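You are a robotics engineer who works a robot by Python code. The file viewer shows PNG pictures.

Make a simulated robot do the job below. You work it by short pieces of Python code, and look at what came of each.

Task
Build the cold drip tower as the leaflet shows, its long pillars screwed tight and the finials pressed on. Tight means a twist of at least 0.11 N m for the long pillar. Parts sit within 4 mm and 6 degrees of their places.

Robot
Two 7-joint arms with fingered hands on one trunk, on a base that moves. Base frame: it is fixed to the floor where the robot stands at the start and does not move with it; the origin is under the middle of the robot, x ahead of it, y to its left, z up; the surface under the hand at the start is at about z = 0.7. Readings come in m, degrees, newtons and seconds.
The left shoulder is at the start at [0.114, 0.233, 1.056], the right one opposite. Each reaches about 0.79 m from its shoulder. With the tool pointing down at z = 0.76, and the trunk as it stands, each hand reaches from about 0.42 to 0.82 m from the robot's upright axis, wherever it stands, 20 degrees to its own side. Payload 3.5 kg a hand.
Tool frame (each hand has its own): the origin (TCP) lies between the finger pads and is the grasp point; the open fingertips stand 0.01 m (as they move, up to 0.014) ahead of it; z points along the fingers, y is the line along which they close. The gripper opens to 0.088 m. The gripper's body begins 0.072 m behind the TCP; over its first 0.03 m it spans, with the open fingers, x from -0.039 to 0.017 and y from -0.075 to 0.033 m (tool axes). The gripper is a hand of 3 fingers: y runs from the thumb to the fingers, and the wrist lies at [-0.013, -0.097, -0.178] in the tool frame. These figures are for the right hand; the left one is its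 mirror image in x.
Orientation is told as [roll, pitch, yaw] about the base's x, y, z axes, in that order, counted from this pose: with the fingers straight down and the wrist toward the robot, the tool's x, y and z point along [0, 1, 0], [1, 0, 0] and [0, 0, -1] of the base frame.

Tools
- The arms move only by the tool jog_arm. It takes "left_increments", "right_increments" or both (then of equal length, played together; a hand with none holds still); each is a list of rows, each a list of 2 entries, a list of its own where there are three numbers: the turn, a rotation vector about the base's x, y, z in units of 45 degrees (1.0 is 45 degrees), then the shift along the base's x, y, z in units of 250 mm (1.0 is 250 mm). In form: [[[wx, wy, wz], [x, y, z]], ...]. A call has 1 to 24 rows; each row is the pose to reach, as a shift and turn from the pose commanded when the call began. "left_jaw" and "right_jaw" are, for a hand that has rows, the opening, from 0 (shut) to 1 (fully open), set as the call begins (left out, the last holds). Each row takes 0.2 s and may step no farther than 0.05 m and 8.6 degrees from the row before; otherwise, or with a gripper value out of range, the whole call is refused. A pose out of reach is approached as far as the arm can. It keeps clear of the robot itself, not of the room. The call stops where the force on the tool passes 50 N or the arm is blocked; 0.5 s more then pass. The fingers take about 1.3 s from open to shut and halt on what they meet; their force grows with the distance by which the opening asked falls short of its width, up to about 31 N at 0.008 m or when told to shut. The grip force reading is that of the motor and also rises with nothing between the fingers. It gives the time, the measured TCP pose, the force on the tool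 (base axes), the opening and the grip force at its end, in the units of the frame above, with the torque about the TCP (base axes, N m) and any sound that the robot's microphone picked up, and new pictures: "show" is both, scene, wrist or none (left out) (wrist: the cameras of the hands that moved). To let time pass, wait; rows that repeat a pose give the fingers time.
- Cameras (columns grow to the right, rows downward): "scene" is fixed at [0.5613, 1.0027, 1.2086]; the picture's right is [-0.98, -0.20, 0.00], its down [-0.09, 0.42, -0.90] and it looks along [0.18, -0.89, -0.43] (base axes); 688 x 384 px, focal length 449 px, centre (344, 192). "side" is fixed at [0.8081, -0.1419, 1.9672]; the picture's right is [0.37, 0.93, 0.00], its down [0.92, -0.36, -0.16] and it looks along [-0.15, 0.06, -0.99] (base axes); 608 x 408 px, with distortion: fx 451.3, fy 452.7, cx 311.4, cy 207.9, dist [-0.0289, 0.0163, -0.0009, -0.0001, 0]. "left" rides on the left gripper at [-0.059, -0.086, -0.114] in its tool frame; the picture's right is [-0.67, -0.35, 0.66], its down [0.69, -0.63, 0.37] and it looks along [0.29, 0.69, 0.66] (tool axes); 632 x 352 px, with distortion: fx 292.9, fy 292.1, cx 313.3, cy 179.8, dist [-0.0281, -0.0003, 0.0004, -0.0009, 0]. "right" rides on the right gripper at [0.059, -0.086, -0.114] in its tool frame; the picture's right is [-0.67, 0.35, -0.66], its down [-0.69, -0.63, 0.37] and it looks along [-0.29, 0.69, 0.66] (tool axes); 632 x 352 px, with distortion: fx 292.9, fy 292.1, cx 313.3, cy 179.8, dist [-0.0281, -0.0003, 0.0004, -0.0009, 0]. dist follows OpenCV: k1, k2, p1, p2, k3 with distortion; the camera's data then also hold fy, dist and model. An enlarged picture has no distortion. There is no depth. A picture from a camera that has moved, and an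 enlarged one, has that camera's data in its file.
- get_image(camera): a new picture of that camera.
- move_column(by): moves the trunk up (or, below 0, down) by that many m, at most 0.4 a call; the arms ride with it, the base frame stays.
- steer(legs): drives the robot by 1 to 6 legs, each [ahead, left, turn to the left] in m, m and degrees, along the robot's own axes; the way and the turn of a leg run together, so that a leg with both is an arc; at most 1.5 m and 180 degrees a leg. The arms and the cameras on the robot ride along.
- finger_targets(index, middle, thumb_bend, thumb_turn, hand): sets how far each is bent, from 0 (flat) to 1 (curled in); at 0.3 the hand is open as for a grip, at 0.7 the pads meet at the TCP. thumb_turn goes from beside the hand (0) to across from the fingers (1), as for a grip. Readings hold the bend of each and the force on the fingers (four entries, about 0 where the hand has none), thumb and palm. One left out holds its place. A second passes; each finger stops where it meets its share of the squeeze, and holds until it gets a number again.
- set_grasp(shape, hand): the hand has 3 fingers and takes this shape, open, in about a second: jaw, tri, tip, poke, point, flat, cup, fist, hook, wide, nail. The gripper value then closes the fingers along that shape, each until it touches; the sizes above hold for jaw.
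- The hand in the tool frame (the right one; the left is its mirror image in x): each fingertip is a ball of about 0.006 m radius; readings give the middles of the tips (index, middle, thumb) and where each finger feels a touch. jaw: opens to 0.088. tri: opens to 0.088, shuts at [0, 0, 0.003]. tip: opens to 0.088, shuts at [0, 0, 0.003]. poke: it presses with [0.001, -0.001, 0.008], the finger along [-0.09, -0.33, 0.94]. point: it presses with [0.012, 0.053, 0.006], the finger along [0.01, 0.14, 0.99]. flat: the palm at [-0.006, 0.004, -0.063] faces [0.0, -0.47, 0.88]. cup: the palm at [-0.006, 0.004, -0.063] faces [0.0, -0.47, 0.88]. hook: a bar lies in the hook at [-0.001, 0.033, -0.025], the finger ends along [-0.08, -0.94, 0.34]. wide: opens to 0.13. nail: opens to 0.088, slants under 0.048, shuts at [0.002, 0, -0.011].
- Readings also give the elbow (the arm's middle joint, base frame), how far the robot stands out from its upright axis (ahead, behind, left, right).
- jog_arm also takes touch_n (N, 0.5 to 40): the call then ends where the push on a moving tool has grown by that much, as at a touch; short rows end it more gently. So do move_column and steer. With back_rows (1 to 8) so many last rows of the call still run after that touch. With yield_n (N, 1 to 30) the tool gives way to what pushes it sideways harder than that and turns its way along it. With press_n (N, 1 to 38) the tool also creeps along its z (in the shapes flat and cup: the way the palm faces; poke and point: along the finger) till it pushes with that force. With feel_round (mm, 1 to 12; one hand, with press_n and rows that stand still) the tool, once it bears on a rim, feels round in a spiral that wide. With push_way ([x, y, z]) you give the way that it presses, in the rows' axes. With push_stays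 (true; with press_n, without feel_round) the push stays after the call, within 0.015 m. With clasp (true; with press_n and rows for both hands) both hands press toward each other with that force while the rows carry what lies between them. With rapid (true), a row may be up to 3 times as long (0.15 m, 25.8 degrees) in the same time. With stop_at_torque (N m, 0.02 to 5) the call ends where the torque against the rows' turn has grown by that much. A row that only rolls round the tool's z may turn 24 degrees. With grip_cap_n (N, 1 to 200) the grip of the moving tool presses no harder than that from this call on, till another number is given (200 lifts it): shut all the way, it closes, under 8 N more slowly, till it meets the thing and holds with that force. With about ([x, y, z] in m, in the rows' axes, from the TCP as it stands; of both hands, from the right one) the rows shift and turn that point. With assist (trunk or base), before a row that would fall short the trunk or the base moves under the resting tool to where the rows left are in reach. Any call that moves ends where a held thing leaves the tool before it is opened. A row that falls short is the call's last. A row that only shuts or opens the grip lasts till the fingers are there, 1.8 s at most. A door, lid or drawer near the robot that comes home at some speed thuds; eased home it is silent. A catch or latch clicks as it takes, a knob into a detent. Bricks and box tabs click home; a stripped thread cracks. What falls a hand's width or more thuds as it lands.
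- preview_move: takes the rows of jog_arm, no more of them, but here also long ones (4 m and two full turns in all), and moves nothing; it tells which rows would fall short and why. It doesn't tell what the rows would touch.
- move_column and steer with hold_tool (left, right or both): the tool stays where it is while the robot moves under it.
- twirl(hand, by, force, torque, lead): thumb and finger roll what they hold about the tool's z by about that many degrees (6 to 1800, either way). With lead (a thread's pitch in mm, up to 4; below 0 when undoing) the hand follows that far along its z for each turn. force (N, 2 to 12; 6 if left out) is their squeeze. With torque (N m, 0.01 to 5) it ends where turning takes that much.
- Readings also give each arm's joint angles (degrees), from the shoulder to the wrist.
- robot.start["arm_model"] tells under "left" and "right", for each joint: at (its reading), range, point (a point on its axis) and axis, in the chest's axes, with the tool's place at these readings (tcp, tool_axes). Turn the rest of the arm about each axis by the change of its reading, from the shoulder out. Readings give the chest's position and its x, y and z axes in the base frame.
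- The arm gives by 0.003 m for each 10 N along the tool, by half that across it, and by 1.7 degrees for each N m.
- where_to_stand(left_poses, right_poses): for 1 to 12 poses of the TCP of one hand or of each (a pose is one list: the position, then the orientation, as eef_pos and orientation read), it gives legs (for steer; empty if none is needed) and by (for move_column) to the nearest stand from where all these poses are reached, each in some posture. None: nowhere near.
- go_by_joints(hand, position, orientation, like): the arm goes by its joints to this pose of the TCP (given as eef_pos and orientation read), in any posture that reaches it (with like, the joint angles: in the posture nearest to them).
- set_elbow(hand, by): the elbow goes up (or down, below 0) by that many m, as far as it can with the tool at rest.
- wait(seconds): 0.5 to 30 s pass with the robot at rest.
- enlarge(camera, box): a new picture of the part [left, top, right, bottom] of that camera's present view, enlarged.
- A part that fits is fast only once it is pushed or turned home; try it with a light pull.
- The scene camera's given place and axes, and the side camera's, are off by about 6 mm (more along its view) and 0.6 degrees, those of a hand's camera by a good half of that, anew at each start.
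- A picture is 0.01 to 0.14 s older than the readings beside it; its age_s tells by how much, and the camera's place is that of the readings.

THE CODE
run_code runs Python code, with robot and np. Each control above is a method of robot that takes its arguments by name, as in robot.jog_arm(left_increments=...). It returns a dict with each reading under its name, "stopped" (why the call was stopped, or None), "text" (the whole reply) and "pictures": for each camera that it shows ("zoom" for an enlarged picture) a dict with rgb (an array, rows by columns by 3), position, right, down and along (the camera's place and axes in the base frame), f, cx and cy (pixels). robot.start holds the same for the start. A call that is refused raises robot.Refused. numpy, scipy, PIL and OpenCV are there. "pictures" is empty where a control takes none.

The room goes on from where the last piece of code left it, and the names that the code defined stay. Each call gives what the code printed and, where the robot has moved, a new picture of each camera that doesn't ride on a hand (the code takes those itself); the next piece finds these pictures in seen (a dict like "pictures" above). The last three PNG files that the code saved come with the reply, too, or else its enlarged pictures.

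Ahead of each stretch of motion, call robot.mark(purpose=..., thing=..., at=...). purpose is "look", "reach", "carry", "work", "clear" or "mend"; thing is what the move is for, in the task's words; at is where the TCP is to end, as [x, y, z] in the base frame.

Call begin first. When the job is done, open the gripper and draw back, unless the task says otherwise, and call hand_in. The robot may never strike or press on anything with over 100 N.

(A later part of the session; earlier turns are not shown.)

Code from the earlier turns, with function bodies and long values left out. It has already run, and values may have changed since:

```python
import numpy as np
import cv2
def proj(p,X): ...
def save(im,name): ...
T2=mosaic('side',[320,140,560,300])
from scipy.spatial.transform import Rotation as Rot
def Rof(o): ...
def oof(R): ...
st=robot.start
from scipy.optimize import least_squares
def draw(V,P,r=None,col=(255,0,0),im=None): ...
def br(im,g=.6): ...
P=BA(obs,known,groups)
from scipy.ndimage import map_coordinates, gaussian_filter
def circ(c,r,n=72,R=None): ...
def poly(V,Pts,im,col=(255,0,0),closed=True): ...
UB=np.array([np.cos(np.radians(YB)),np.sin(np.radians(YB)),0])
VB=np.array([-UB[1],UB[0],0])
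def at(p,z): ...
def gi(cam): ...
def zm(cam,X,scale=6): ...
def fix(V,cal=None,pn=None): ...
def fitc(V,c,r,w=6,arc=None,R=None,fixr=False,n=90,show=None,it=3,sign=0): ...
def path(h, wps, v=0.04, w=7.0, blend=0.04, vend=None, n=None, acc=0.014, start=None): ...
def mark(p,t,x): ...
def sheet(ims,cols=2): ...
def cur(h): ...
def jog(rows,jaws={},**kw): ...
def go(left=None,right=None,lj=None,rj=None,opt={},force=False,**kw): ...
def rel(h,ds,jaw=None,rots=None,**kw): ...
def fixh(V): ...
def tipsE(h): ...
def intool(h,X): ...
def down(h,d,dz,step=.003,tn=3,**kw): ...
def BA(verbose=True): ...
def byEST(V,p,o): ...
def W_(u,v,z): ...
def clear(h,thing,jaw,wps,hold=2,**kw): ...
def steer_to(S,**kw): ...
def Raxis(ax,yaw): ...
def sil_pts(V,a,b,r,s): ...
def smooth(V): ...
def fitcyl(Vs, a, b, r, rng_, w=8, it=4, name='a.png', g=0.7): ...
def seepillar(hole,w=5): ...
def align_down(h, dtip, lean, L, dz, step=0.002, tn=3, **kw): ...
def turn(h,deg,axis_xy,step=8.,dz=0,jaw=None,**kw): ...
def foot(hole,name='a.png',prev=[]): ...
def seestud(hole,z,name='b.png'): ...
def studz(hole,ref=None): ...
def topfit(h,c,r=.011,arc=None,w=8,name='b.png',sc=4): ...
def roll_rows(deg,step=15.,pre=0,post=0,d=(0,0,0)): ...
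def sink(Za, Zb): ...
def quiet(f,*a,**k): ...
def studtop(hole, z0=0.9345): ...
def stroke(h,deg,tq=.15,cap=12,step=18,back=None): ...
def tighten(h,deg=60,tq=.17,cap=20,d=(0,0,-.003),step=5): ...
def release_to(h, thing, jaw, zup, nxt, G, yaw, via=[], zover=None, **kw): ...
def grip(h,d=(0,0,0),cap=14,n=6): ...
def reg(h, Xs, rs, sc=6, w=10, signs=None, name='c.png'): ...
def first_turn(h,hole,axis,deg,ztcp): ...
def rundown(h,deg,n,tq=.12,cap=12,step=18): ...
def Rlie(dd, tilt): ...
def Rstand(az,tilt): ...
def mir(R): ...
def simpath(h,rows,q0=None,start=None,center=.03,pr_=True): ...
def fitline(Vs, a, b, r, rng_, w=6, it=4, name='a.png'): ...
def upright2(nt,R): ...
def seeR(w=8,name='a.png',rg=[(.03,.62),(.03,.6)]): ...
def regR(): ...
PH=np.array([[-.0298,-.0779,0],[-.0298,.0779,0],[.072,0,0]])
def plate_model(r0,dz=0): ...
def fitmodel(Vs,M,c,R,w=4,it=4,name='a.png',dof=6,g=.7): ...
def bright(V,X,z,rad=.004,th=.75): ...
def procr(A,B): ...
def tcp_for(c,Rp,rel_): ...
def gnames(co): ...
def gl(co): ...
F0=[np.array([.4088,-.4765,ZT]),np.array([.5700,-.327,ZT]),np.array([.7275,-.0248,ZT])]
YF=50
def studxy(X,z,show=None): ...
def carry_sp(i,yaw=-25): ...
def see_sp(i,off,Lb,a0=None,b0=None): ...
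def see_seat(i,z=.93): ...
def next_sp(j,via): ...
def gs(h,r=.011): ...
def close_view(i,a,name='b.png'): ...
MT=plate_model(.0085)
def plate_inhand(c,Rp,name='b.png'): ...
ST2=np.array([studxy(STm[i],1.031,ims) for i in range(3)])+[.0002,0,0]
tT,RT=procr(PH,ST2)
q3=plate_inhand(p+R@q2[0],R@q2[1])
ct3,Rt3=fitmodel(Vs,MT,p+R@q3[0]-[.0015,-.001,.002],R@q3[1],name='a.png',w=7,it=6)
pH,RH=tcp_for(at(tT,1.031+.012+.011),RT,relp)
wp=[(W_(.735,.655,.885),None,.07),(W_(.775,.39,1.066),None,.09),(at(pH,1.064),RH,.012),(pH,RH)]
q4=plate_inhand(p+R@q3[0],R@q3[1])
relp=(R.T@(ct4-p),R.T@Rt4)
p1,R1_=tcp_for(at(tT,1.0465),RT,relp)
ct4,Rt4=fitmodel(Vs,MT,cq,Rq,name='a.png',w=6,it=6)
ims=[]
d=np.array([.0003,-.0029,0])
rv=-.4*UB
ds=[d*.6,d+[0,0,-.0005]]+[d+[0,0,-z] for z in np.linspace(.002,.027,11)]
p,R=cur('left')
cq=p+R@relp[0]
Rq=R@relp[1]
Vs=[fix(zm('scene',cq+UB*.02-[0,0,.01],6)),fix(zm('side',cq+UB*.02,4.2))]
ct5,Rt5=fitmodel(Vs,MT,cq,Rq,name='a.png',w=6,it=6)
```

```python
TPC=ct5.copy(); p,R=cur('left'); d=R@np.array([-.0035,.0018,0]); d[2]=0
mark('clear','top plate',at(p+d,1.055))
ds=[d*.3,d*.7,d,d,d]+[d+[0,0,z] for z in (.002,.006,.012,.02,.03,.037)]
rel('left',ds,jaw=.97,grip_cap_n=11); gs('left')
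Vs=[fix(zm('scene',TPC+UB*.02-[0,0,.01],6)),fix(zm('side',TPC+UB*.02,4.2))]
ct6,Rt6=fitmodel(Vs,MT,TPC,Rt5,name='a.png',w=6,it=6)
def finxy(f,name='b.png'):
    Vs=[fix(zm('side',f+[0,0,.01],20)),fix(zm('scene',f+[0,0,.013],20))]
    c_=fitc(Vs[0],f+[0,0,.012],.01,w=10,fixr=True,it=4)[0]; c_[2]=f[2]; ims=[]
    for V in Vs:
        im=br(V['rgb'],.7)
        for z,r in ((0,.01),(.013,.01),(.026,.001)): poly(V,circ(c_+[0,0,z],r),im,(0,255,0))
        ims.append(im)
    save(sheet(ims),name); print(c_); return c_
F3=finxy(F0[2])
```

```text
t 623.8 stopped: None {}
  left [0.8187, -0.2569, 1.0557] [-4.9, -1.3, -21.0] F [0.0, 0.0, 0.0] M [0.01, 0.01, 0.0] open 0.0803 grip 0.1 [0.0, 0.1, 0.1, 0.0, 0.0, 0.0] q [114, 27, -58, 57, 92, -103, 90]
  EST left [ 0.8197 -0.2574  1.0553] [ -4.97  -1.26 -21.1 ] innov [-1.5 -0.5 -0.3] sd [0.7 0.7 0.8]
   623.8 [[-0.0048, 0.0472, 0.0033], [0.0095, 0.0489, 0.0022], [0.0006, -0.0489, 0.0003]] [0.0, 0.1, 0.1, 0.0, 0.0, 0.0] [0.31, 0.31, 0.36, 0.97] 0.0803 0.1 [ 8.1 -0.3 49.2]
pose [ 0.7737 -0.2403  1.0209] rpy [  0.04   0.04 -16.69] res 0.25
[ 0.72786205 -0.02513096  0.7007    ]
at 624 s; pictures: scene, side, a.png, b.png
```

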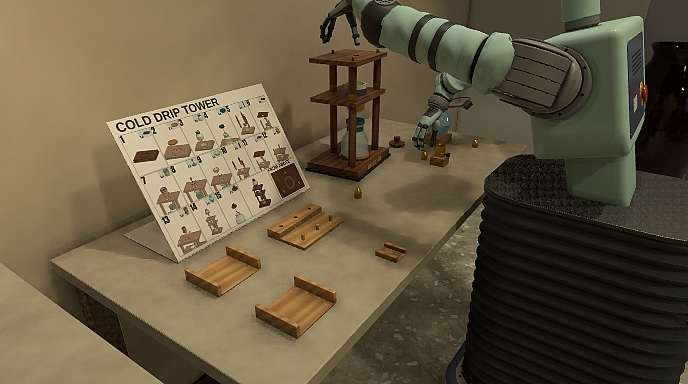

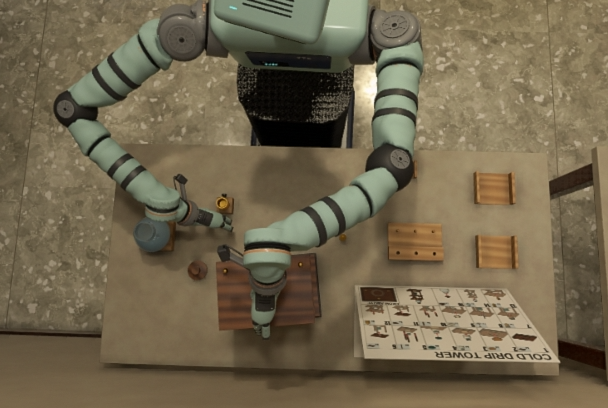

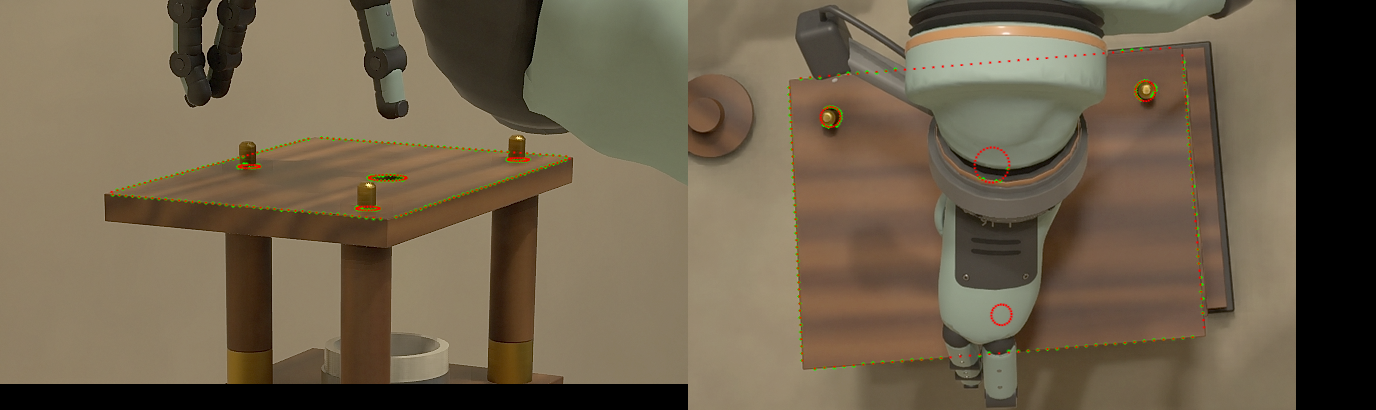

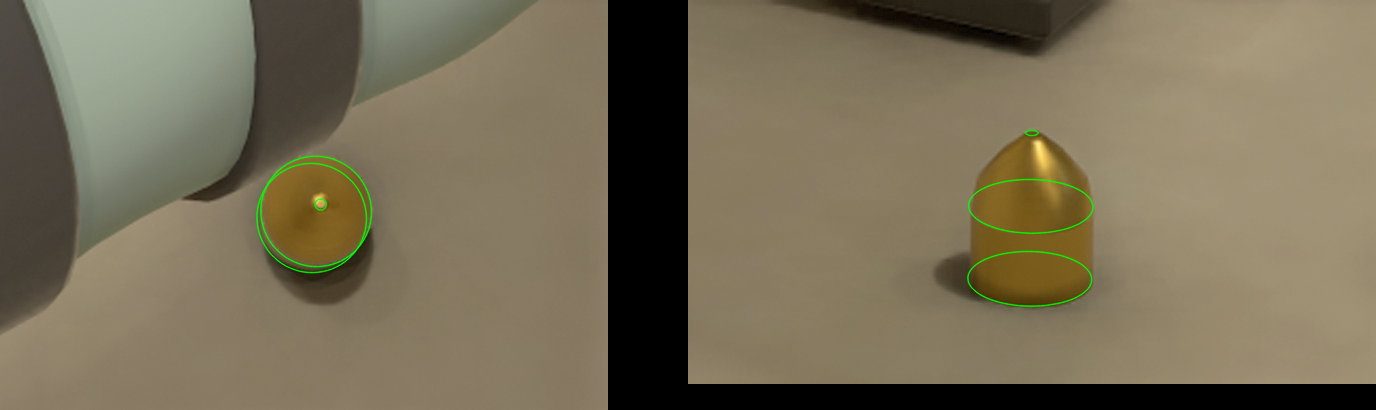

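```python
YL=-35; GL=at(F3,.712)-Rof([0,0,YL])@np.array([.001,0,0])
mark('reach','finial',GL)
go(left=[(at(GL+[.03,-.03,0],1.06),None,.06),(at(GL,.85),YL,.05),(at(GL,.742),YL)],lj=.38,opt={'v':.045})
PROF=[(0,.0099),(.013,.0099),(.0165,.0092),(.020,.0068),(.0235,.0033),(.026,.0008)]
def fin_draw(W,c,im,R=None,col=(0,255,0),prof=PROF):
    R=np.eye(3) if R is None else R
    pts=np.concatenate([proj(W,circ(c+R[:,2]*z,r,R=R)) for z,r in prof]).astype(np.float32); hl=cv2.convexHull(pts)
    cv2.polylines(im,[(hl*8).astype(np.int32)],True,col,1,cv2.LINE_AA,3); return im
def fin_fit(Ws,c,R=None,w=8,it=5,dof=(0,1),name='b.png',prof=PROF,g=.7):
    # silhouette fit of a convex body of revolution; dof: 0,1,2 shift, 3,4 tilt
    c=np.array(c,float); R=np.eye(3) if R is None else R
    zz=np.linspace(prof[0][0],prof[-1][0],27); rr=np.interp(zz,*np.array(prof).T); a=np.linspace(0,2*np.pi,72,endpoint=False)
    M=np.concatenate([np.c_[r*np.cos(a),r*np.sin(a),z+0*a] for z,r in zip(zz,rr)]); ims_=[gaussian_filter(W['rgb'].astype(np.float32),(1,1,0)) for W in Ws]
    for k in range(it):
        E=[]
        for W,im in zip(Ws,ims_):
            u=proj(W,c+M@R.T); idx=cv2.convexHull(u.astype(np.float32),returnPoints=False)[:,0]; Q0=[];N=[]
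            for i,j in zip(idx,np.roll(idx,-1)):
                L=np.linalg.norm(u[j]-u[i]); t=(u[j]-u[i])/max(L,1e-6); n_=np.array([t[1],-t[0]]); n_*=np.sign(n_@(u[i]-u.mean(0)))
                for s in np.arange(np.random.rand()*3,L,3): Q0.append(M[i]+(M[j]-M[i])*s/L); N.append(n_)
            Q0=np.array(Q0); N=np.array(N); u=proj(W,c+Q0@R.T); ww=max(2.5,w/1.5**k); s=np.arange(-ww-.5,ww+.51,.25); Q=u[:,None]+s[None,:,None]*N[:,None]
            pf=np.stack([map_coordinates(im[...,j],[Q[...,1],Q[...,0]],order=1,mode='nearest') for j in range(3)],-1)
            y=(pf[...,0]-pf[...,2])/(pf.sum(2)+20); gg=y[:,:-4]-y[:,4:]; j=gg.argmax(1); ok=(gg.max(1)>.006)&(j>0)&(j<gg.shape[1]-1)
            E.append((W,Q0[ok],(u+s[2:-2][j][:,None]*N)[ok],N[ok]))
        def f(x):
            X=np.zeros(5); X[list(dof)]=x; Rn=Rot.from_rotvec([X[3]*50,X[4]*50,0]).as_matrix()@R
            return np.concatenate([((proj(W,c+X[:3]+q@Rn.T)-pt_)*n_).sum(1) for W,q,pt_,n_ in E]+[x*300])
        s_=least_squares(f,np.zeros(len(dof)),loss='cauchy',f_scale=1.,x_scale=1e-3); X=np.zeros(5); X[list(dof)]=s_.x; c=c+X[:3]; R=Rot.from_rotvec([X[3]*50,X[4]*50,0]).as_matrix()@R
    ims=[]
    for W,q,pt_,n_ in E:
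        im=fin_draw(W,c,br(W['rgb'],g),R,(255,0,0),prof)
        for a_ in pt_: cv2.circle(im,(int(a_[0]*8),int(a_[1]*8)),6,(0,255,0),-1,cv2.LINE_AA,3)
        ims.append(im)
    if name: save(sheet(ims),name)
    print('fin',c.round(4),'axis',R[:,2].round(3),'res',np.median(np.abs(s_.fun)).round(2)); return c,R,ims
HV=lambda h,X,s: fix(fixh(zm(h,X,s)))
F2,_,i0=fin_fit([fix(zm('scene',F0[1]+[0,0,.013],20)),fix(T2 if False else zm('side',F0[1]+[0,0,.013],20))],F0[1],name=None)
cl,_,i1=fin_fit([HV('left',F3+[0,0,.013],4)],F3,name=None,w=12); print('left in tool',intool('left',cl)*1e3,intool('left',F3)*1e3)
cr,_,i2=fin_fit([HV('right',F2+[0,0,.013],4)],F2,name=None,w=12); print('right in tool',intool('right',cr)*1e3,intool('right',F2)*1e3)
save(sheet(i0+i1+i2),'b.png')
```

```text
rows 16 t 627.9 stopped: None {}
  left [0.7282, -0.0238, 0.7412] [0.0, -0.3, -34.8] F [0.5, 1.4, 0.1] M [-0.01, 0.01, 0.0] open 0.034 grip 0.1 [0.0, 0.0, 0.0, 0.0, 0.0, 0.0] q [60, 61, -62, 123, 55, -83, 94]
  EST left [ 0.7278 -0.0251  0.7413] [-3.000e-02 -3.000e-01 -3.494e+01] innov [ 1.   1.5 -1.2] sd [0.8 0.8 0.8]
fin [ 0.5704 -0.328   0.7007] axis [0. 0. 1.] res 0.3
fin [ 0.7291 -0.0258  0.7007] axis [0. 0. 1.] res 0.44
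left in tool [ 0.17548709  1.21666125 40.61462839] [ 0.06624008 -0.18536639 40.60733828]
fin [ 0.571  -0.3287  0.7007] axis [0. 0. 1.] res 0.33
right in tool [-3.95634326  0.62140455 44.39441595] [-3.00162562  0.67427502 44.39512063]
at 628 s; pictures: scene, side, b.png
```

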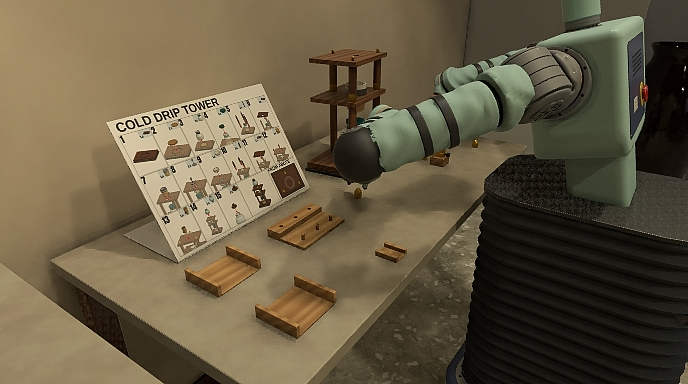

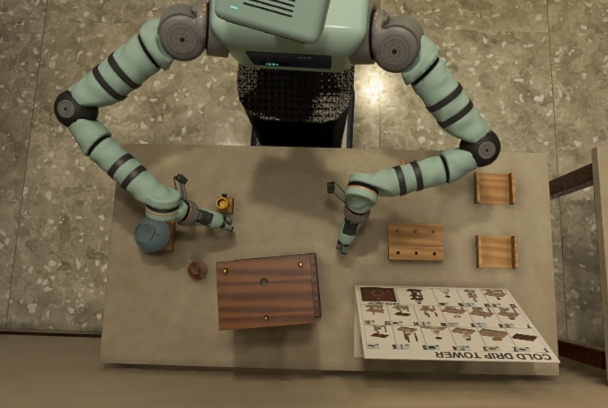

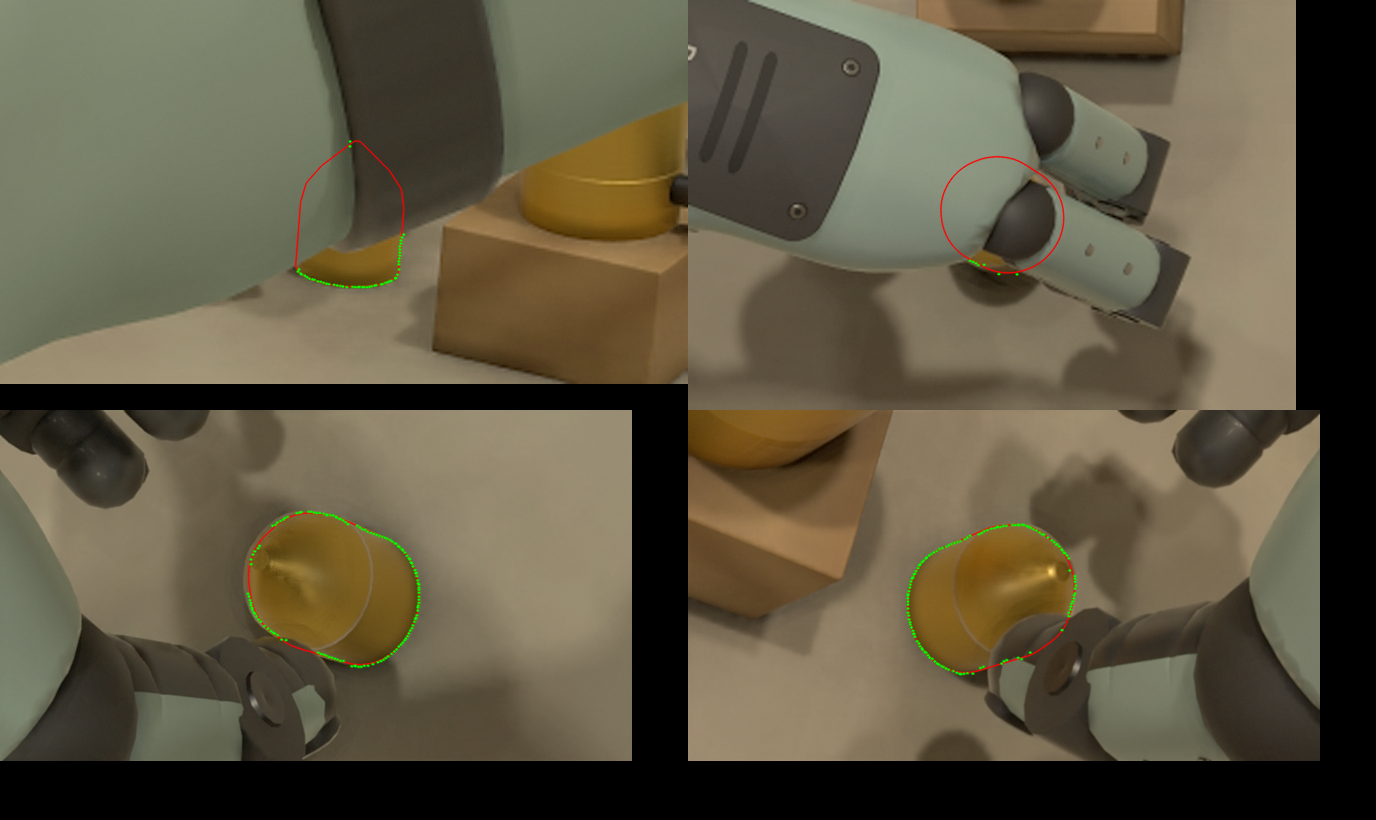

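```python
pl,Rl=cur('left'); pr_,Rr=cur('right')
GL=at(pl+Rl@np.array([-.0006,.0006,0]),.712); GR=at(pr_+Rr@np.array([-.0033,.0002,0]),.712)
mark('reach','finial',GR)
go(left=[(at(GL,.732),YL,.004),(GL,YL)],right=[(at(GR,.735),YF,.004),(GR,YF)],opt={'v':.009,'acc':.005},touch_n=4)
cl,_,i1=fin_fit([HV('left',F3+[0,0,.013],3.5)],F3,name=None,w=12); print('left in tool',intool('left',cl)*1e3,intool('left',F3)*1e3)
cr,_,i2=fin_fit([HV('right',F2+[0,0,.013],3.5)],F2,name=None,w=12); print('right in tool',intool('right',cr)*1e3,intool('right',F2)*1e3)
i0=[]
for h,f in (('left',F3),('right',F2)):
    W=fix(zm('scene',f+[0,0,.013],14)); im=br(W['rgb'],.7); draw(W,tipsE(h),.006,im=im); fin_draw(W,f,im); i0.append(im)
save(sheet(i0+i1+i2),'b.png')
```

```text
rows 7 t 630.3 stopped: None {}
  left [0.7278, -0.0267, 0.7144] [0.0, -0.3, -34.8] F [-0.4, -0.2, 0.4] M [0.03, 0.0, 0.0] open 0.034 grip 0.0 [0.1, 0.0, 0.1, 0.0, 0.1, 0.0] q [57, 58, -63, 120, 50, -80, 93]
  right [0.57, -0.328, 0.7118] [0.0, 0.1, 49.8] F [0.4, -0.7, 0.5] M [-0.01, 0.04, -0.05] open 0.0333 grip 0.0 [0.1, 0.0, 0.0, 0.0, 0.1, 0.1] q [58, 68, -61, 105, 106, -50, -23]
  EST left [ 0.7281 -0.0264  0.7126] [ -0.04  -0.34 -34.9 ] innov [ 0.3 -1.1  1.4] sd [0.7 0.7 0.7]
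  EST right [ 0.5703 -0.3284  0.7121] [1.000e-02 1.000e-01 4.982e+01] innov [-0.1  0.3  0.2] sd [0.7 0.7 0.7]
fin [ 0.7285 -0.0255  0.7007] axis [0. 0. 1.] res 0.68
left in tool [ 0.96491515 -0.18985886 11.85365755] [ 0.92760424 -0.96631625 11.8491228 ]
fin [ 0.5703 -0.3288  0.7007] axis [0. 0. 1.] res 0.69
right in tool [-0.23978753 -0.2072506  11.36064973] [ 0.23383408  0.39662375 11.35965032]
at 630 s; pictures: scene, side, b.png
```

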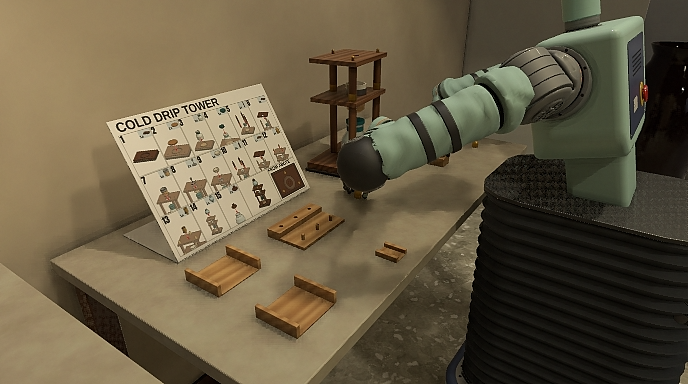

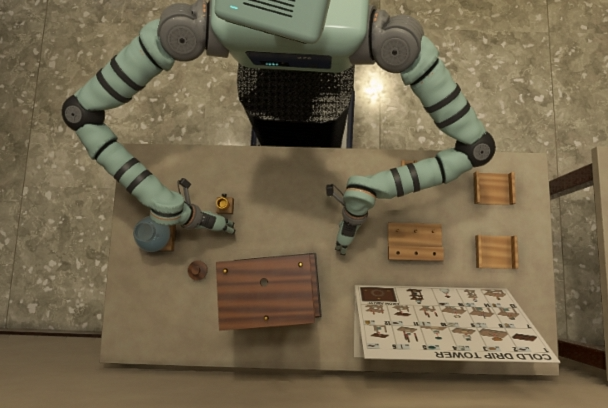

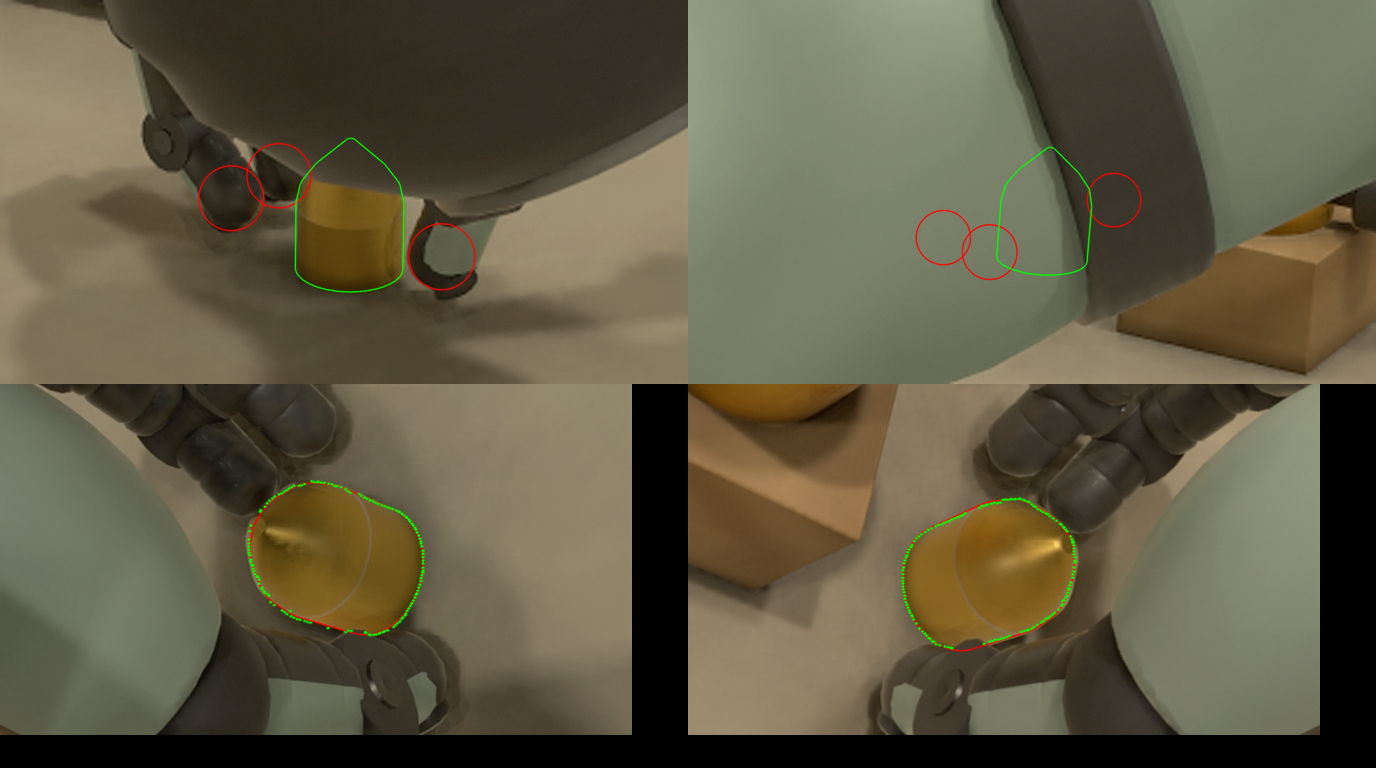

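```python
z=[[0,0,0],[0,0,0]]
jog({'left':[[[0,0,0],[0,0,-.0005/.25]]]*7,'right':[z]*7},{'left':.105,'right':.105},grip_cap_n=10); gs('left',.01); gs('right',.01)
ims=[]; ST3=np.array([studxy(ST2[i],1.031,ims) for i in range(3)])+[.0002,0,0]; print(ST3,(ST3-ST2)[:,:2]*1e3); save(np.hstack(ims),'c.png')
cl,_,i1=fin_fit([HV('left',F3+[0,0,.013],3.5)],cl,name=None,w=12); print('left in tool',intool('left',cl)*1e3)
cr,_,i2=fin_fit([HV('right',F2+[0,0,.013],3.5)],cr,name=None,w=12); print('right in tool',intool('right',cr)*1e3)
save(sheet(i1+i2),'b.png')
```

```text
t 632.9 stopped: None {'left_mean force': [-0.14, 0.01, 0.2], 'left_touch': [[-0.0022, 0.0087, 0.0034], [0.0068, 0.0083, 0.0027], [-0.0006, -0.0091, 0.0014]], 'right_mean force': [0.24, 0.04, 0.28], 'right_touch': [[0.0028, 0.0095, 0.0018], [-0.0084, 0.0087, 0.0027], [-0.0006, -0.0075, 0.0006]]}
  left [0.7275, -0.0263, 0.7115] [0.0, -0.3, -34.8] F [-1.3, 0.1, 0.2] M [-0.03, 0.02, -0.01] open 0.0137 grip 10.5 [5.3, 3.3, 0.0, 0.1, 7.7, 0.0] q [57, 58, -63, 119, 50, -80, 93]
  right [0.57, -0.328, 0.7119] [-0.1, 0.0, 49.9] F [0.0, -0.3, 1.0] M [0.0, 0.01, -0.04] open 0.0145 grip 7.7 [4.4, 2.8, 0.0, 0.1, 6.5, 0.0] q [58, 68, -61, 105, 106, -50, -23]
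  EST left [ 0.728  -0.0263  0.7118] [-2.00e-02 -3.20e-01 -3.49e+01] innov [-0.3  0.3 -0.9] sd [0.6 0.6 0.6]
  EST right [ 0.5703 -0.3284  0.7121] [-4.000e-02  5.000e-02  4.987e+01] innov [-0.1  0.2  0.2] sd [0.6 0.6 0.6]
   632.9 [[-0.0053, 0.0122, 0.0027], [0.0096, 0.0105, 0.0033], [0.0001, -0.0129, 0.0019]] [5.3, 3.3, 0.0, 0.1, 7.7, 0.0] [0.65, 0.66, 0.63, 1.0] 0.0137 10.5 [ 0.9  0.4 13.3]
   632.9 [[0.0049, 0.0131, 0.0029], [-0.0102, 0.0132, 0.0035], [0.0, -0.0116, 0.0018]] [4.4, 2.8, 0.0, 0.1, 6.5, 0.0] [0.64, 0.64, 0.64, 1.0] 0.0145 7.7 [-2.7  1.8 13.7]
[[ 0.72293716 -0.3053306   1.031     ]
 [ 0.76806427 -0.15626701  1.031     ]
 [ 0.84247036 -0.26047775  1.031     ]] [[-0.43606204  0.45166271]
 [ 0.09709359  0.81953831]
 [-0.42257116 -0.27819249]]
fin [ 0.7298 -0.0253  0.7007] axis [0. 0. 1.] res 0.48
left in tool [ 1.86281546  0.86775685 11.0995873 ]
fin [ 0.5723 -0.3279  0.7007] axis [0. 0. 1.] res 0.66
right in tool [-1.1817879   1.68556921 11.42092625]
at 633 s; pictures: scene, side, c.png, b.png
```

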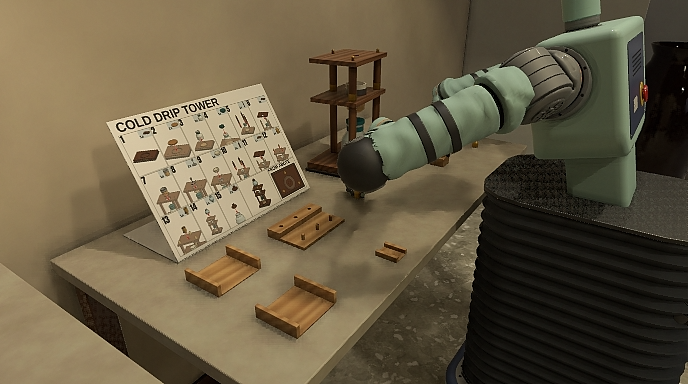

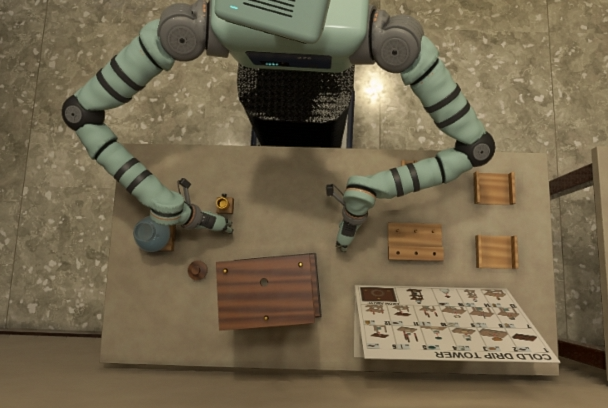

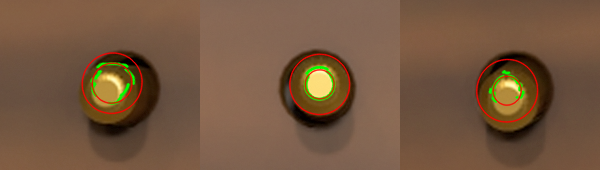

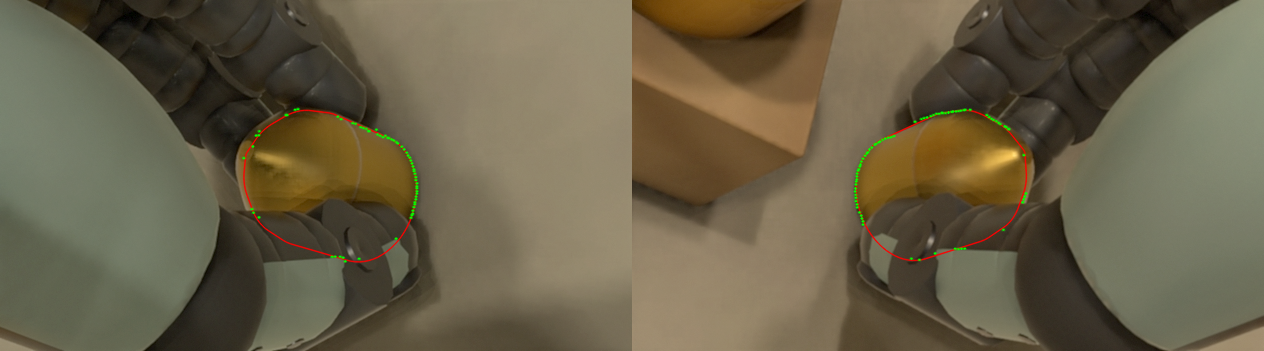

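```python
ST3=np.array([[.7233,-.3061,1.031],[.7679,-.1563,1.031],[.8428,-.2606,1.031]])
offL=np.array([.0015,0,.0111]); p,R=cur('left'); YL2=-35
pH=at(ST3[1],1.041)-Rof([0,0,YL2])@offL
mark('carry','finial',pH-[0,0,.02])
go(left=[(at(p,1.0)+[.005,-.005,0],None,.07),(at(pH,1.066)+VB*.05,YL2,.03),(at(pH,1.064),YL2,.01),(pH,YL2)],opt={'v':.04,'acc':.011}); gs('left',.01)
def see_fin(h,i,off,scene=True):
    p,R=cur(h); c0_=p+R@off
    W=HV(h,at(ST3[i],1.04),3.5); c1_,_,i1=fin_fit([W],c0_,name=None,w=10); im=i1[0]
    Wp=HV(h,at(ST3[i],1.025),1.2); cp,Rp=fitmodel([Wp],MT,ct6,Rt6,w=7,it=6,name='c.png'); dz=cp+Rp@PH[i]-(ct6+Rt6@PH[i]); print('plate seen-known at stud',(dz*1e3).round(1))
    poly(W,circ(at(ST3[i],1.0295)+dz,.004),im,(0,255,255)); poly(W,circ(ct6+Rt6@PH[i]+dz,.0049),im,(0,255,255))
    print('hand cam: finial-stud',((c1_-ST3[i]-dz)*1e3).round(1),'in tool',(intool(h,c1_)*1e3).round(1),'EST-based',((c0_-ST3[i])*1e3).round(1))
    Ws=fix(zm('scene',at(ST3[i],1.042),16)); im2=br(Ws['rgb'],.7); fin_draw(Ws,c0_,im2); poly(Ws,circ(at(ST3[i],1.0295),.004),im2,(0,255,255))
    save(sheet([im,im2]),'b.png'); return c1_,dz
c1_,dz=see_fin('left',1,offL)
```

```text
rows 16 t 636.6 stopped: None {'left_touch': [[-0.0023, 0.008, 0.0033], [0.0065, 0.0077, 0.0029], [0.0013, -0.009, 0.0018]], 'right_touch': [[0.0031, 0.0092, 0.0017], [-0.0087, 0.0086, 0.0023], [-0.001, -0.0075, 0.0003]]}
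  left [0.7657, -0.1567, 1.0532] [0.1, 0.4, -34.9] F [-0.2, -0.6, 0.2] M [0.02, 0.04, -0.03] open 0.0127 grip 10.1 [5.7, 5.4, 0.0, 0.0, 7.9, 0.0] q [108, 48, -57, 93, 106, -110, 92]
  EST left [ 0.7669 -0.1575  1.0526] [  0.06   0.37 -34.98] innov [-0.4  0.1  1. ] sd [0.8 0.8 0.8]
   636.6 [[-0.0054, 0.0114, 0.0031], [0.0087, 0.0105, 0.0032], [0.0004, -0.0135, 0.0019]] [5.7, 5.4, 0.0, 0.0, 7.9, 0.0] [0.66, 0.66, 0.63, 1.0] 0.0127 10.1 [ 0.9 -0.2 13.3]
fin [ 0.7691 -0.1562  1.0415] axis [0. 0. 1.] res 0.78
pose [ 0.7752 -0.2401  1.0226] rpy [  0.18   0.3  -16.64] res 0.16
plate seen-known at stud [1.4 0.2 2. ]
hand cam: finial-stud [-0.3 -0.1  8.5] in tool [ 2.3  1.2 11.1] EST-based [-0.2  0.1 10.5]
at 637 s; pictures: scene, side, c.png, b.png
```

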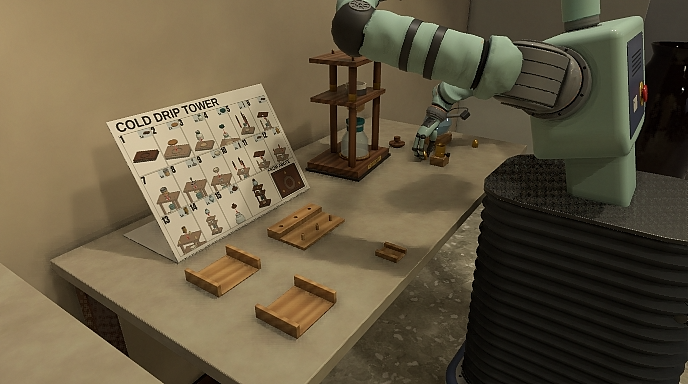

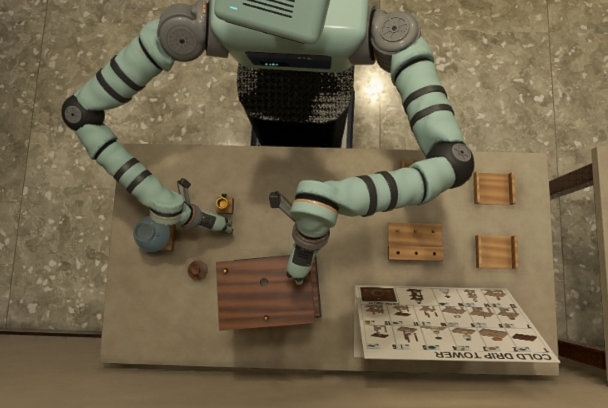

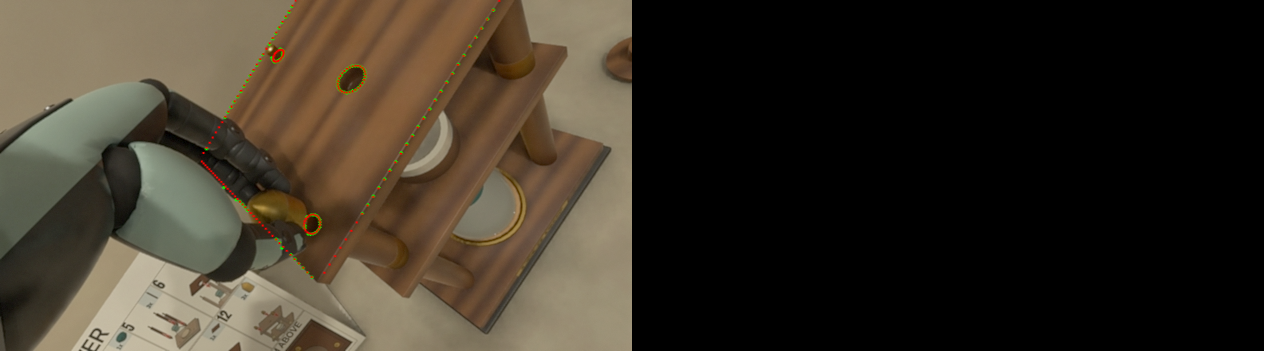

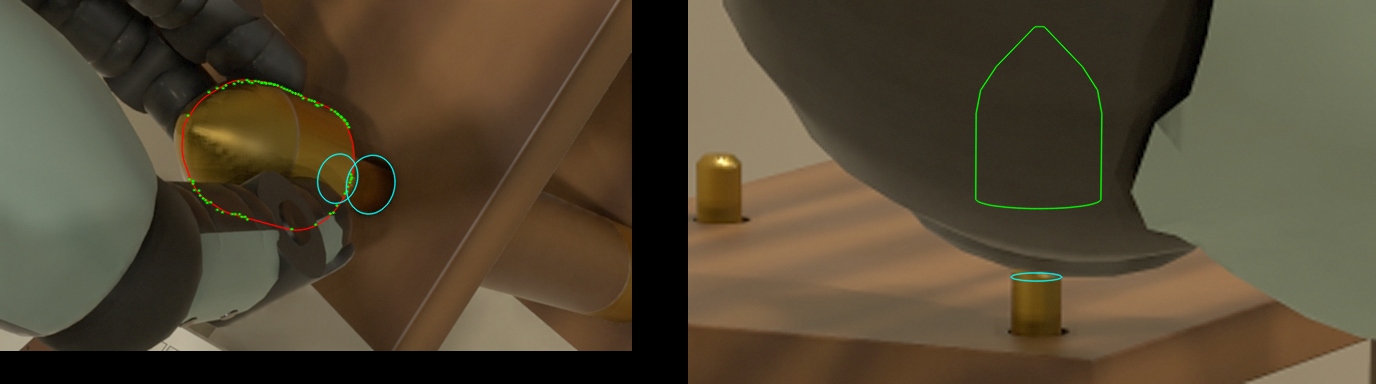

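```python
p,R=cur('left'); mark('carry','finial',p+[.001,0,-.0205])
down('left',(.001,0),.021,step=.0021,tn=3); gs('left',.01)
p,R=cur('left'); print('bottom above plate',(p+R@offL)[2]-1.0209)
def see_seat_f(h,i,name='b.png'):
    W=HV(h,at(ST3[i],1.03),3.5); im=br(W['rgb'],.7); Ws=fix(zm('scene',at(ST3[i],1.034),16)); im2=br(Ws['rgb'],.7); fin_draw(Ws,at(ST3[i],1.0209),im2); save(sheet([im,im2]),name)
see_seat_f('left',1)
```

```text
t 639.1 stopped: None {'left_touch': [[-0.003, 0.0079, 0.0031], [0.0067, 0.0089, 0.0038], [0.0004, -0.0088, 0.0023]], 'right_touch': [[0.0028, 0.0087, 0.002], [-0.0077, 0.0083, 0.0024], [-0.001, -0.0088, 0.0016]]}
  left [0.7682, -0.1574, 1.0334] [0.1, 0.2, -34.9] F [1.4, -0.3, 2.9] M [0.0, -0.03, -0.02] open 0.0127 grip 9.8 [5.9, 5.7, 0.0, 0.0, 7.7, 0.1] q [106, 48, -57, 94, 103, -108, 92]
  EST left [ 0.7679 -0.1577  1.0321] [ 3.000e-02  2.700e-01 -3.501e+01] innov [ 0.2 -0.6  1.3] sd [0.7 0.7 0.7]
   639.1 [[-0.0054, 0.0114, 0.0031], [0.0087, 0.0105, 0.0032], [0.0007, -0.0141, 0.0023]] [5.9, 5.7, 0.0, 0.0, 7.7, 0.1] [0.66, 0.66, 0.63, 1.0] 0.0127 9.8 [ 0.9 -0.6 13.5]
bottom above plate 6.311296395389299e-05
at 639 s; pictures: scene, side, b.png
```

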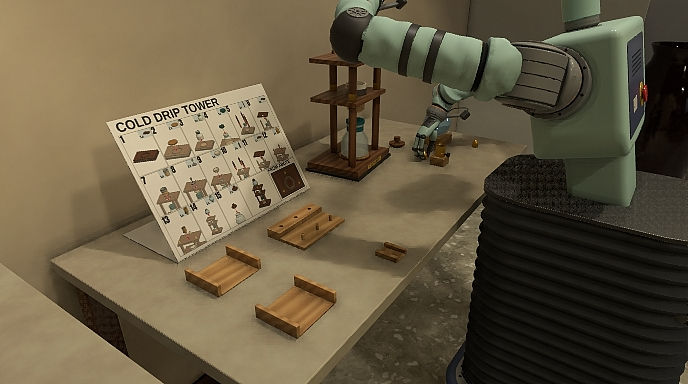

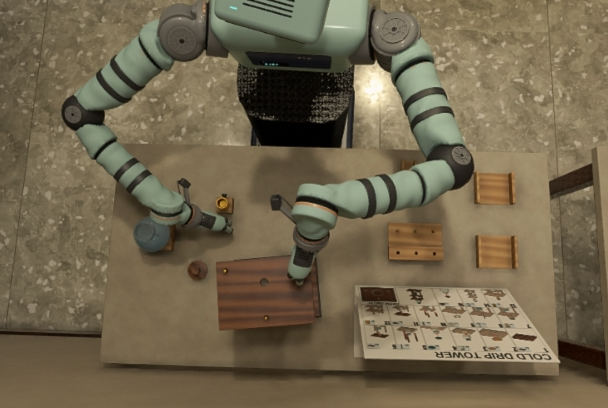

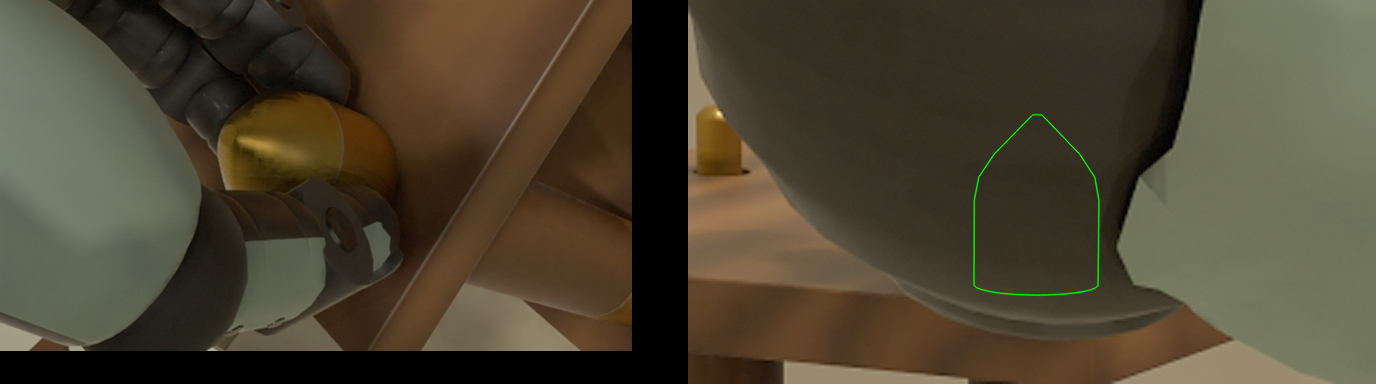

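```python
p,R=cur('left'); mark('work','finial',p-[0,0,.001])
r=rel('left',[[0,0,0]]*8,jaw=.09,grip_cap_n=17,press_n=15); gs('left',.01); print(r['text'][-700:])
see_seat_f('left',1)
```

```text
t 641.5 stopped: None {'left_mean force': [1.19, -1.54, 14.1], 'left_touch': [[-0.0034, 0.0074, 0.0016], [0.0068, 0.0096, 0.0059], [-0.0002, -0.0092, 0.0021]], 'right_mean force': [0.11, 0.01, -0.11], 'right_touch': [[0.0027, 0.0088, 0.002], [-0.0078, 0.0083, 0.0016], [-0.001, -0.0094, 0.0016]], 'heard': 'snap'}
  left [0.7674, -0.1565, 1.0315] [-0.1, 0.0, -34.9] F [1.7, -0.9, 14.1] M [-0.03, -0.07, 0.0] open 0.0141 grip 16.8 [10.7, 11.1, 0.0, 0.0, 15.8, 0.0] q [106, 48, -57, 95, 102, -108, 92]
  EST left [ 0.7676 -0.1578  1.031 ] [-1.300e-01 -2.000e-02 -3.505e+01] innov [-0.6 -0.2 -1.1] sd [0.8 0.8 1.1]
   641.5 [[-0.0049, 0.0098, 0.0022], [0.0101, 0.0109, 0.0016], [0.001, -0.013, 0.0019]] [10.7, 11.1, 0.0, 0.0, 15.8, 0.0] [0.68, 0.67, 0.62, 1.0] 0.0141 16.8 [ 3.4 -0.2 13. ]
.64, 1.0]
right_finger forces: [3.5, 2.8, 0.1, 0.0, 5.9, 0.0]
right_fingertips: [[0.0051, 0.0116, 0.0031], [-0.0087, 0.0135, 0.002], [-0.0004, -0.0127, 0.0016]]
right_touch: [[0.0027, 0.0088, 0.002], [-0.0078, 0.0083, 0.0016], [-0.001, -0.0094, 0.0016]]
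right_joint angles: [57.9, 67.8, -60.8, 104.9, 106.5, -50.1, -23.3]
right_elbow: [0.2544, -0.5023, 0.9755]
left joints allow a turn about the tool's z of: [110.0, -90.0]
trunk travel left (down, up): [-0.141, 0.313]
robot x, y, heading: [0.2086, 0.0461, -24.8]
stands out: [0.643, 0.257, 0.4, 0.541]
chest position: [0.2494, 0.0243, 1.0565]
chest axes: [[0.8758, -0.4078, -0.2583], [0.4224, 0.9064, 0.0011], [0.2337, -0.1101, 0.9661]]
heard: snap
at 642 s; pictures: scene, side, b.png
```

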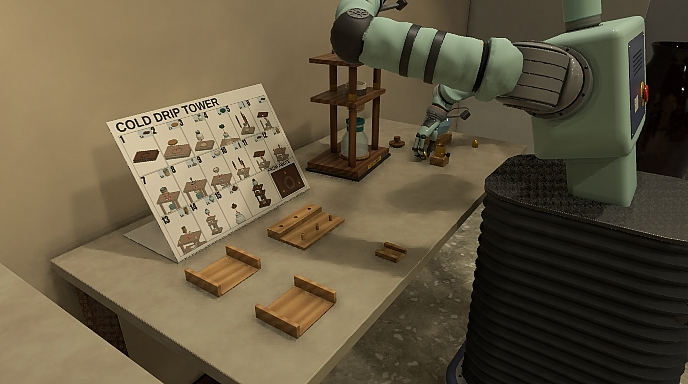

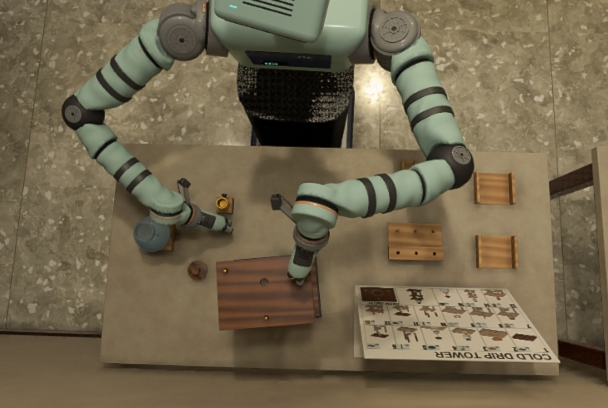

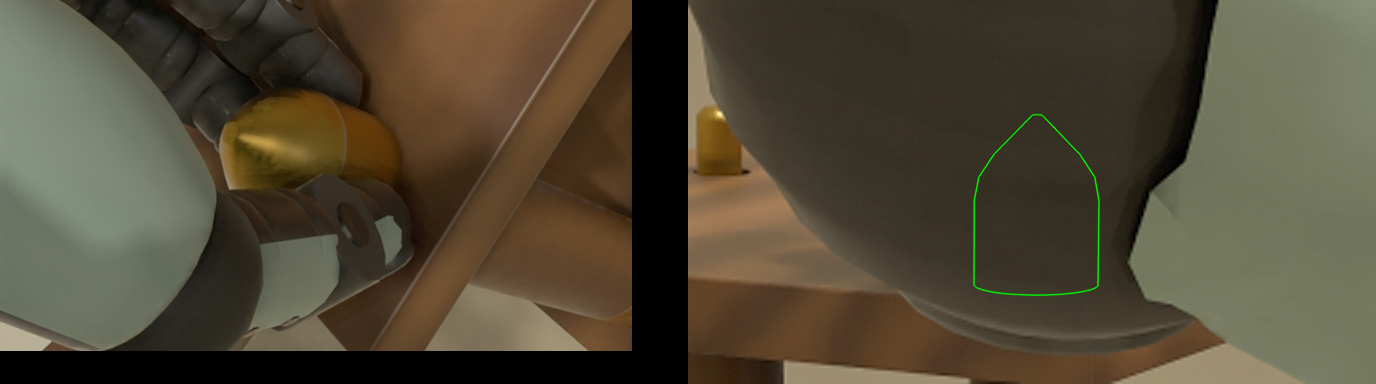

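```python
def segd(a,b,c,d):
    s=np.linspace(0,1,40)[:,None]; A=a+s*(b-a); B=c+s*(d-c); return np.linalg.norm(A[:,None]-B[None],axis=2).min()
SC=np.array(fix(gi('scene'))['position'])
tg={'hR':ST3[0],'hB':ST3[2],'c':at(TPC,1.06),'top':at(TPC,1.17),'valve':P['valvetop'],'globe':P['globetop'],'lid':P['lidknob'],'f1':F0[0]}
p,R=cur('left')
for X,yw in (((.72,.25,.90),-28),((.72,.25,.84),-28),((.76,.30,.86),-25),((.70,.16,.86),-35),((.72,.10,.86),-35),((.80,.36,.84),-23),((.84,.25,.88),-23)):
    wl=[(at(p,1.075),None,.01),(np.array([.76,.0,1.06]),None,.1),(np.array(X),yw)]
    o=simpath('left',path('left',wl),pr_=False); q,e,pt,pp,_=o[-1]
    segs=[(pt[1],pt[3]),(pt[3],pt[5]),(pt[5],pp)]
    print(X,q.round(),pt[3].round(2),{k:round(min(segd(SC,t,a,b) for a,b in segs),3) for k,t in tg.items()})
```

```text
(0.72, 0.25, 0.9) [ 64. 136. -69. 139.  90. -30.  45.] [0.45 0.47 1.22] {'hR': np.float64(0.036), 'hB': np.float64(0.081), 'c': np.float64(0.063), 'top': np.float64(0.111), 'valve': np.float64(0.13), 'globe': np.float64(0.077), 'lid': np.float64(0.071), 'f1': np.float64(0.133)}
(0.72, 0.25, 0.84) [ 54. 128. -72. 139.  56. -25.  70.] [0.49 0.47 1.2 ] {'hR': np.float64(0.067), 'hB': np.float64(0.116), 'c': np.float64(0.097), 'top': np.float64(0.129), 'valve': np.float64(0.096), 'globe': np.float64(0.048), 'lid': np.float64(0.044), 'f1': np.float64(0.123)}
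(0.76, 0.3, 0.86) [ 56. 131. -74. 128.  88. -20.  36.] [0.48 0.47 1.21] {'hR': np.float64(0.043), 'hB': np.float64(0.08), 'c': np.float64(0.069), 'top': np.float64(0.109), 'valve': np.float64(0.111), 'globe': np.float64(0.063), 'lid': np.float64(0.073), 'f1': np.float64(0.132)}
(0.7, 0.16, 0.86) [ 27. 121. -30. 144.  64. -39.  80.] [0.53 0.45 1.19] {'hR': np.float64(0.056), 'hB': np.float64(0.119), 'c': np.float64(0.091), 'top': np.float64(0.112), 'valve': np.float64(0.121), 'globe': np.float64(0.072), 'lid': np.float64(0.045), 'f1': np.float64(0.13)}
(0.72, 0.1, 0.86) [ 54.  97. -44. 140.  76. -68.  82.] [0.6  0.44 1.09] {'hR': np.float64(0.054), 'hB': np.float64(0.095), 'c': np.float64(0.079), 'top': np.float64(0.118), 'valve': np.float64(0.078), 'globe': np.float64(0.024), 'lid': np.float64(0.063), 'f1': np.float64(0.086)}
(0.8, 0.36, 0.84) [ 61. 126. -83. 113. 115. -18.   3.] [0.49 0.47 1.19] {'hR': np.float64(0.042), 'hB': np.float64(0.074), 'c': np.float64(0.065), 'top': np.float64(0.104), 'valve': np.float64(0.099), 'globe': np.float64(0.054), 'lid': np.float64(0.064), 'f1': np.float64(0.12)}
(0.84, 0.25, 0.88) [ 52. 114. -53. 114.  94. -40.  45.] [0.54 0.46 1.16] {'hR': np.float64(0.014), 'hB': np.float64(0.035), 'c': np.float64(0.034), 'top': np.float64(0.082), 'valve': np.float64(0.123), 'globe': np.float64(0.074), 'lid': np.float64(0.106), 'f1': np.float64(0.116)}
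at 642 s; pictures: none, as the robot has not moved
```

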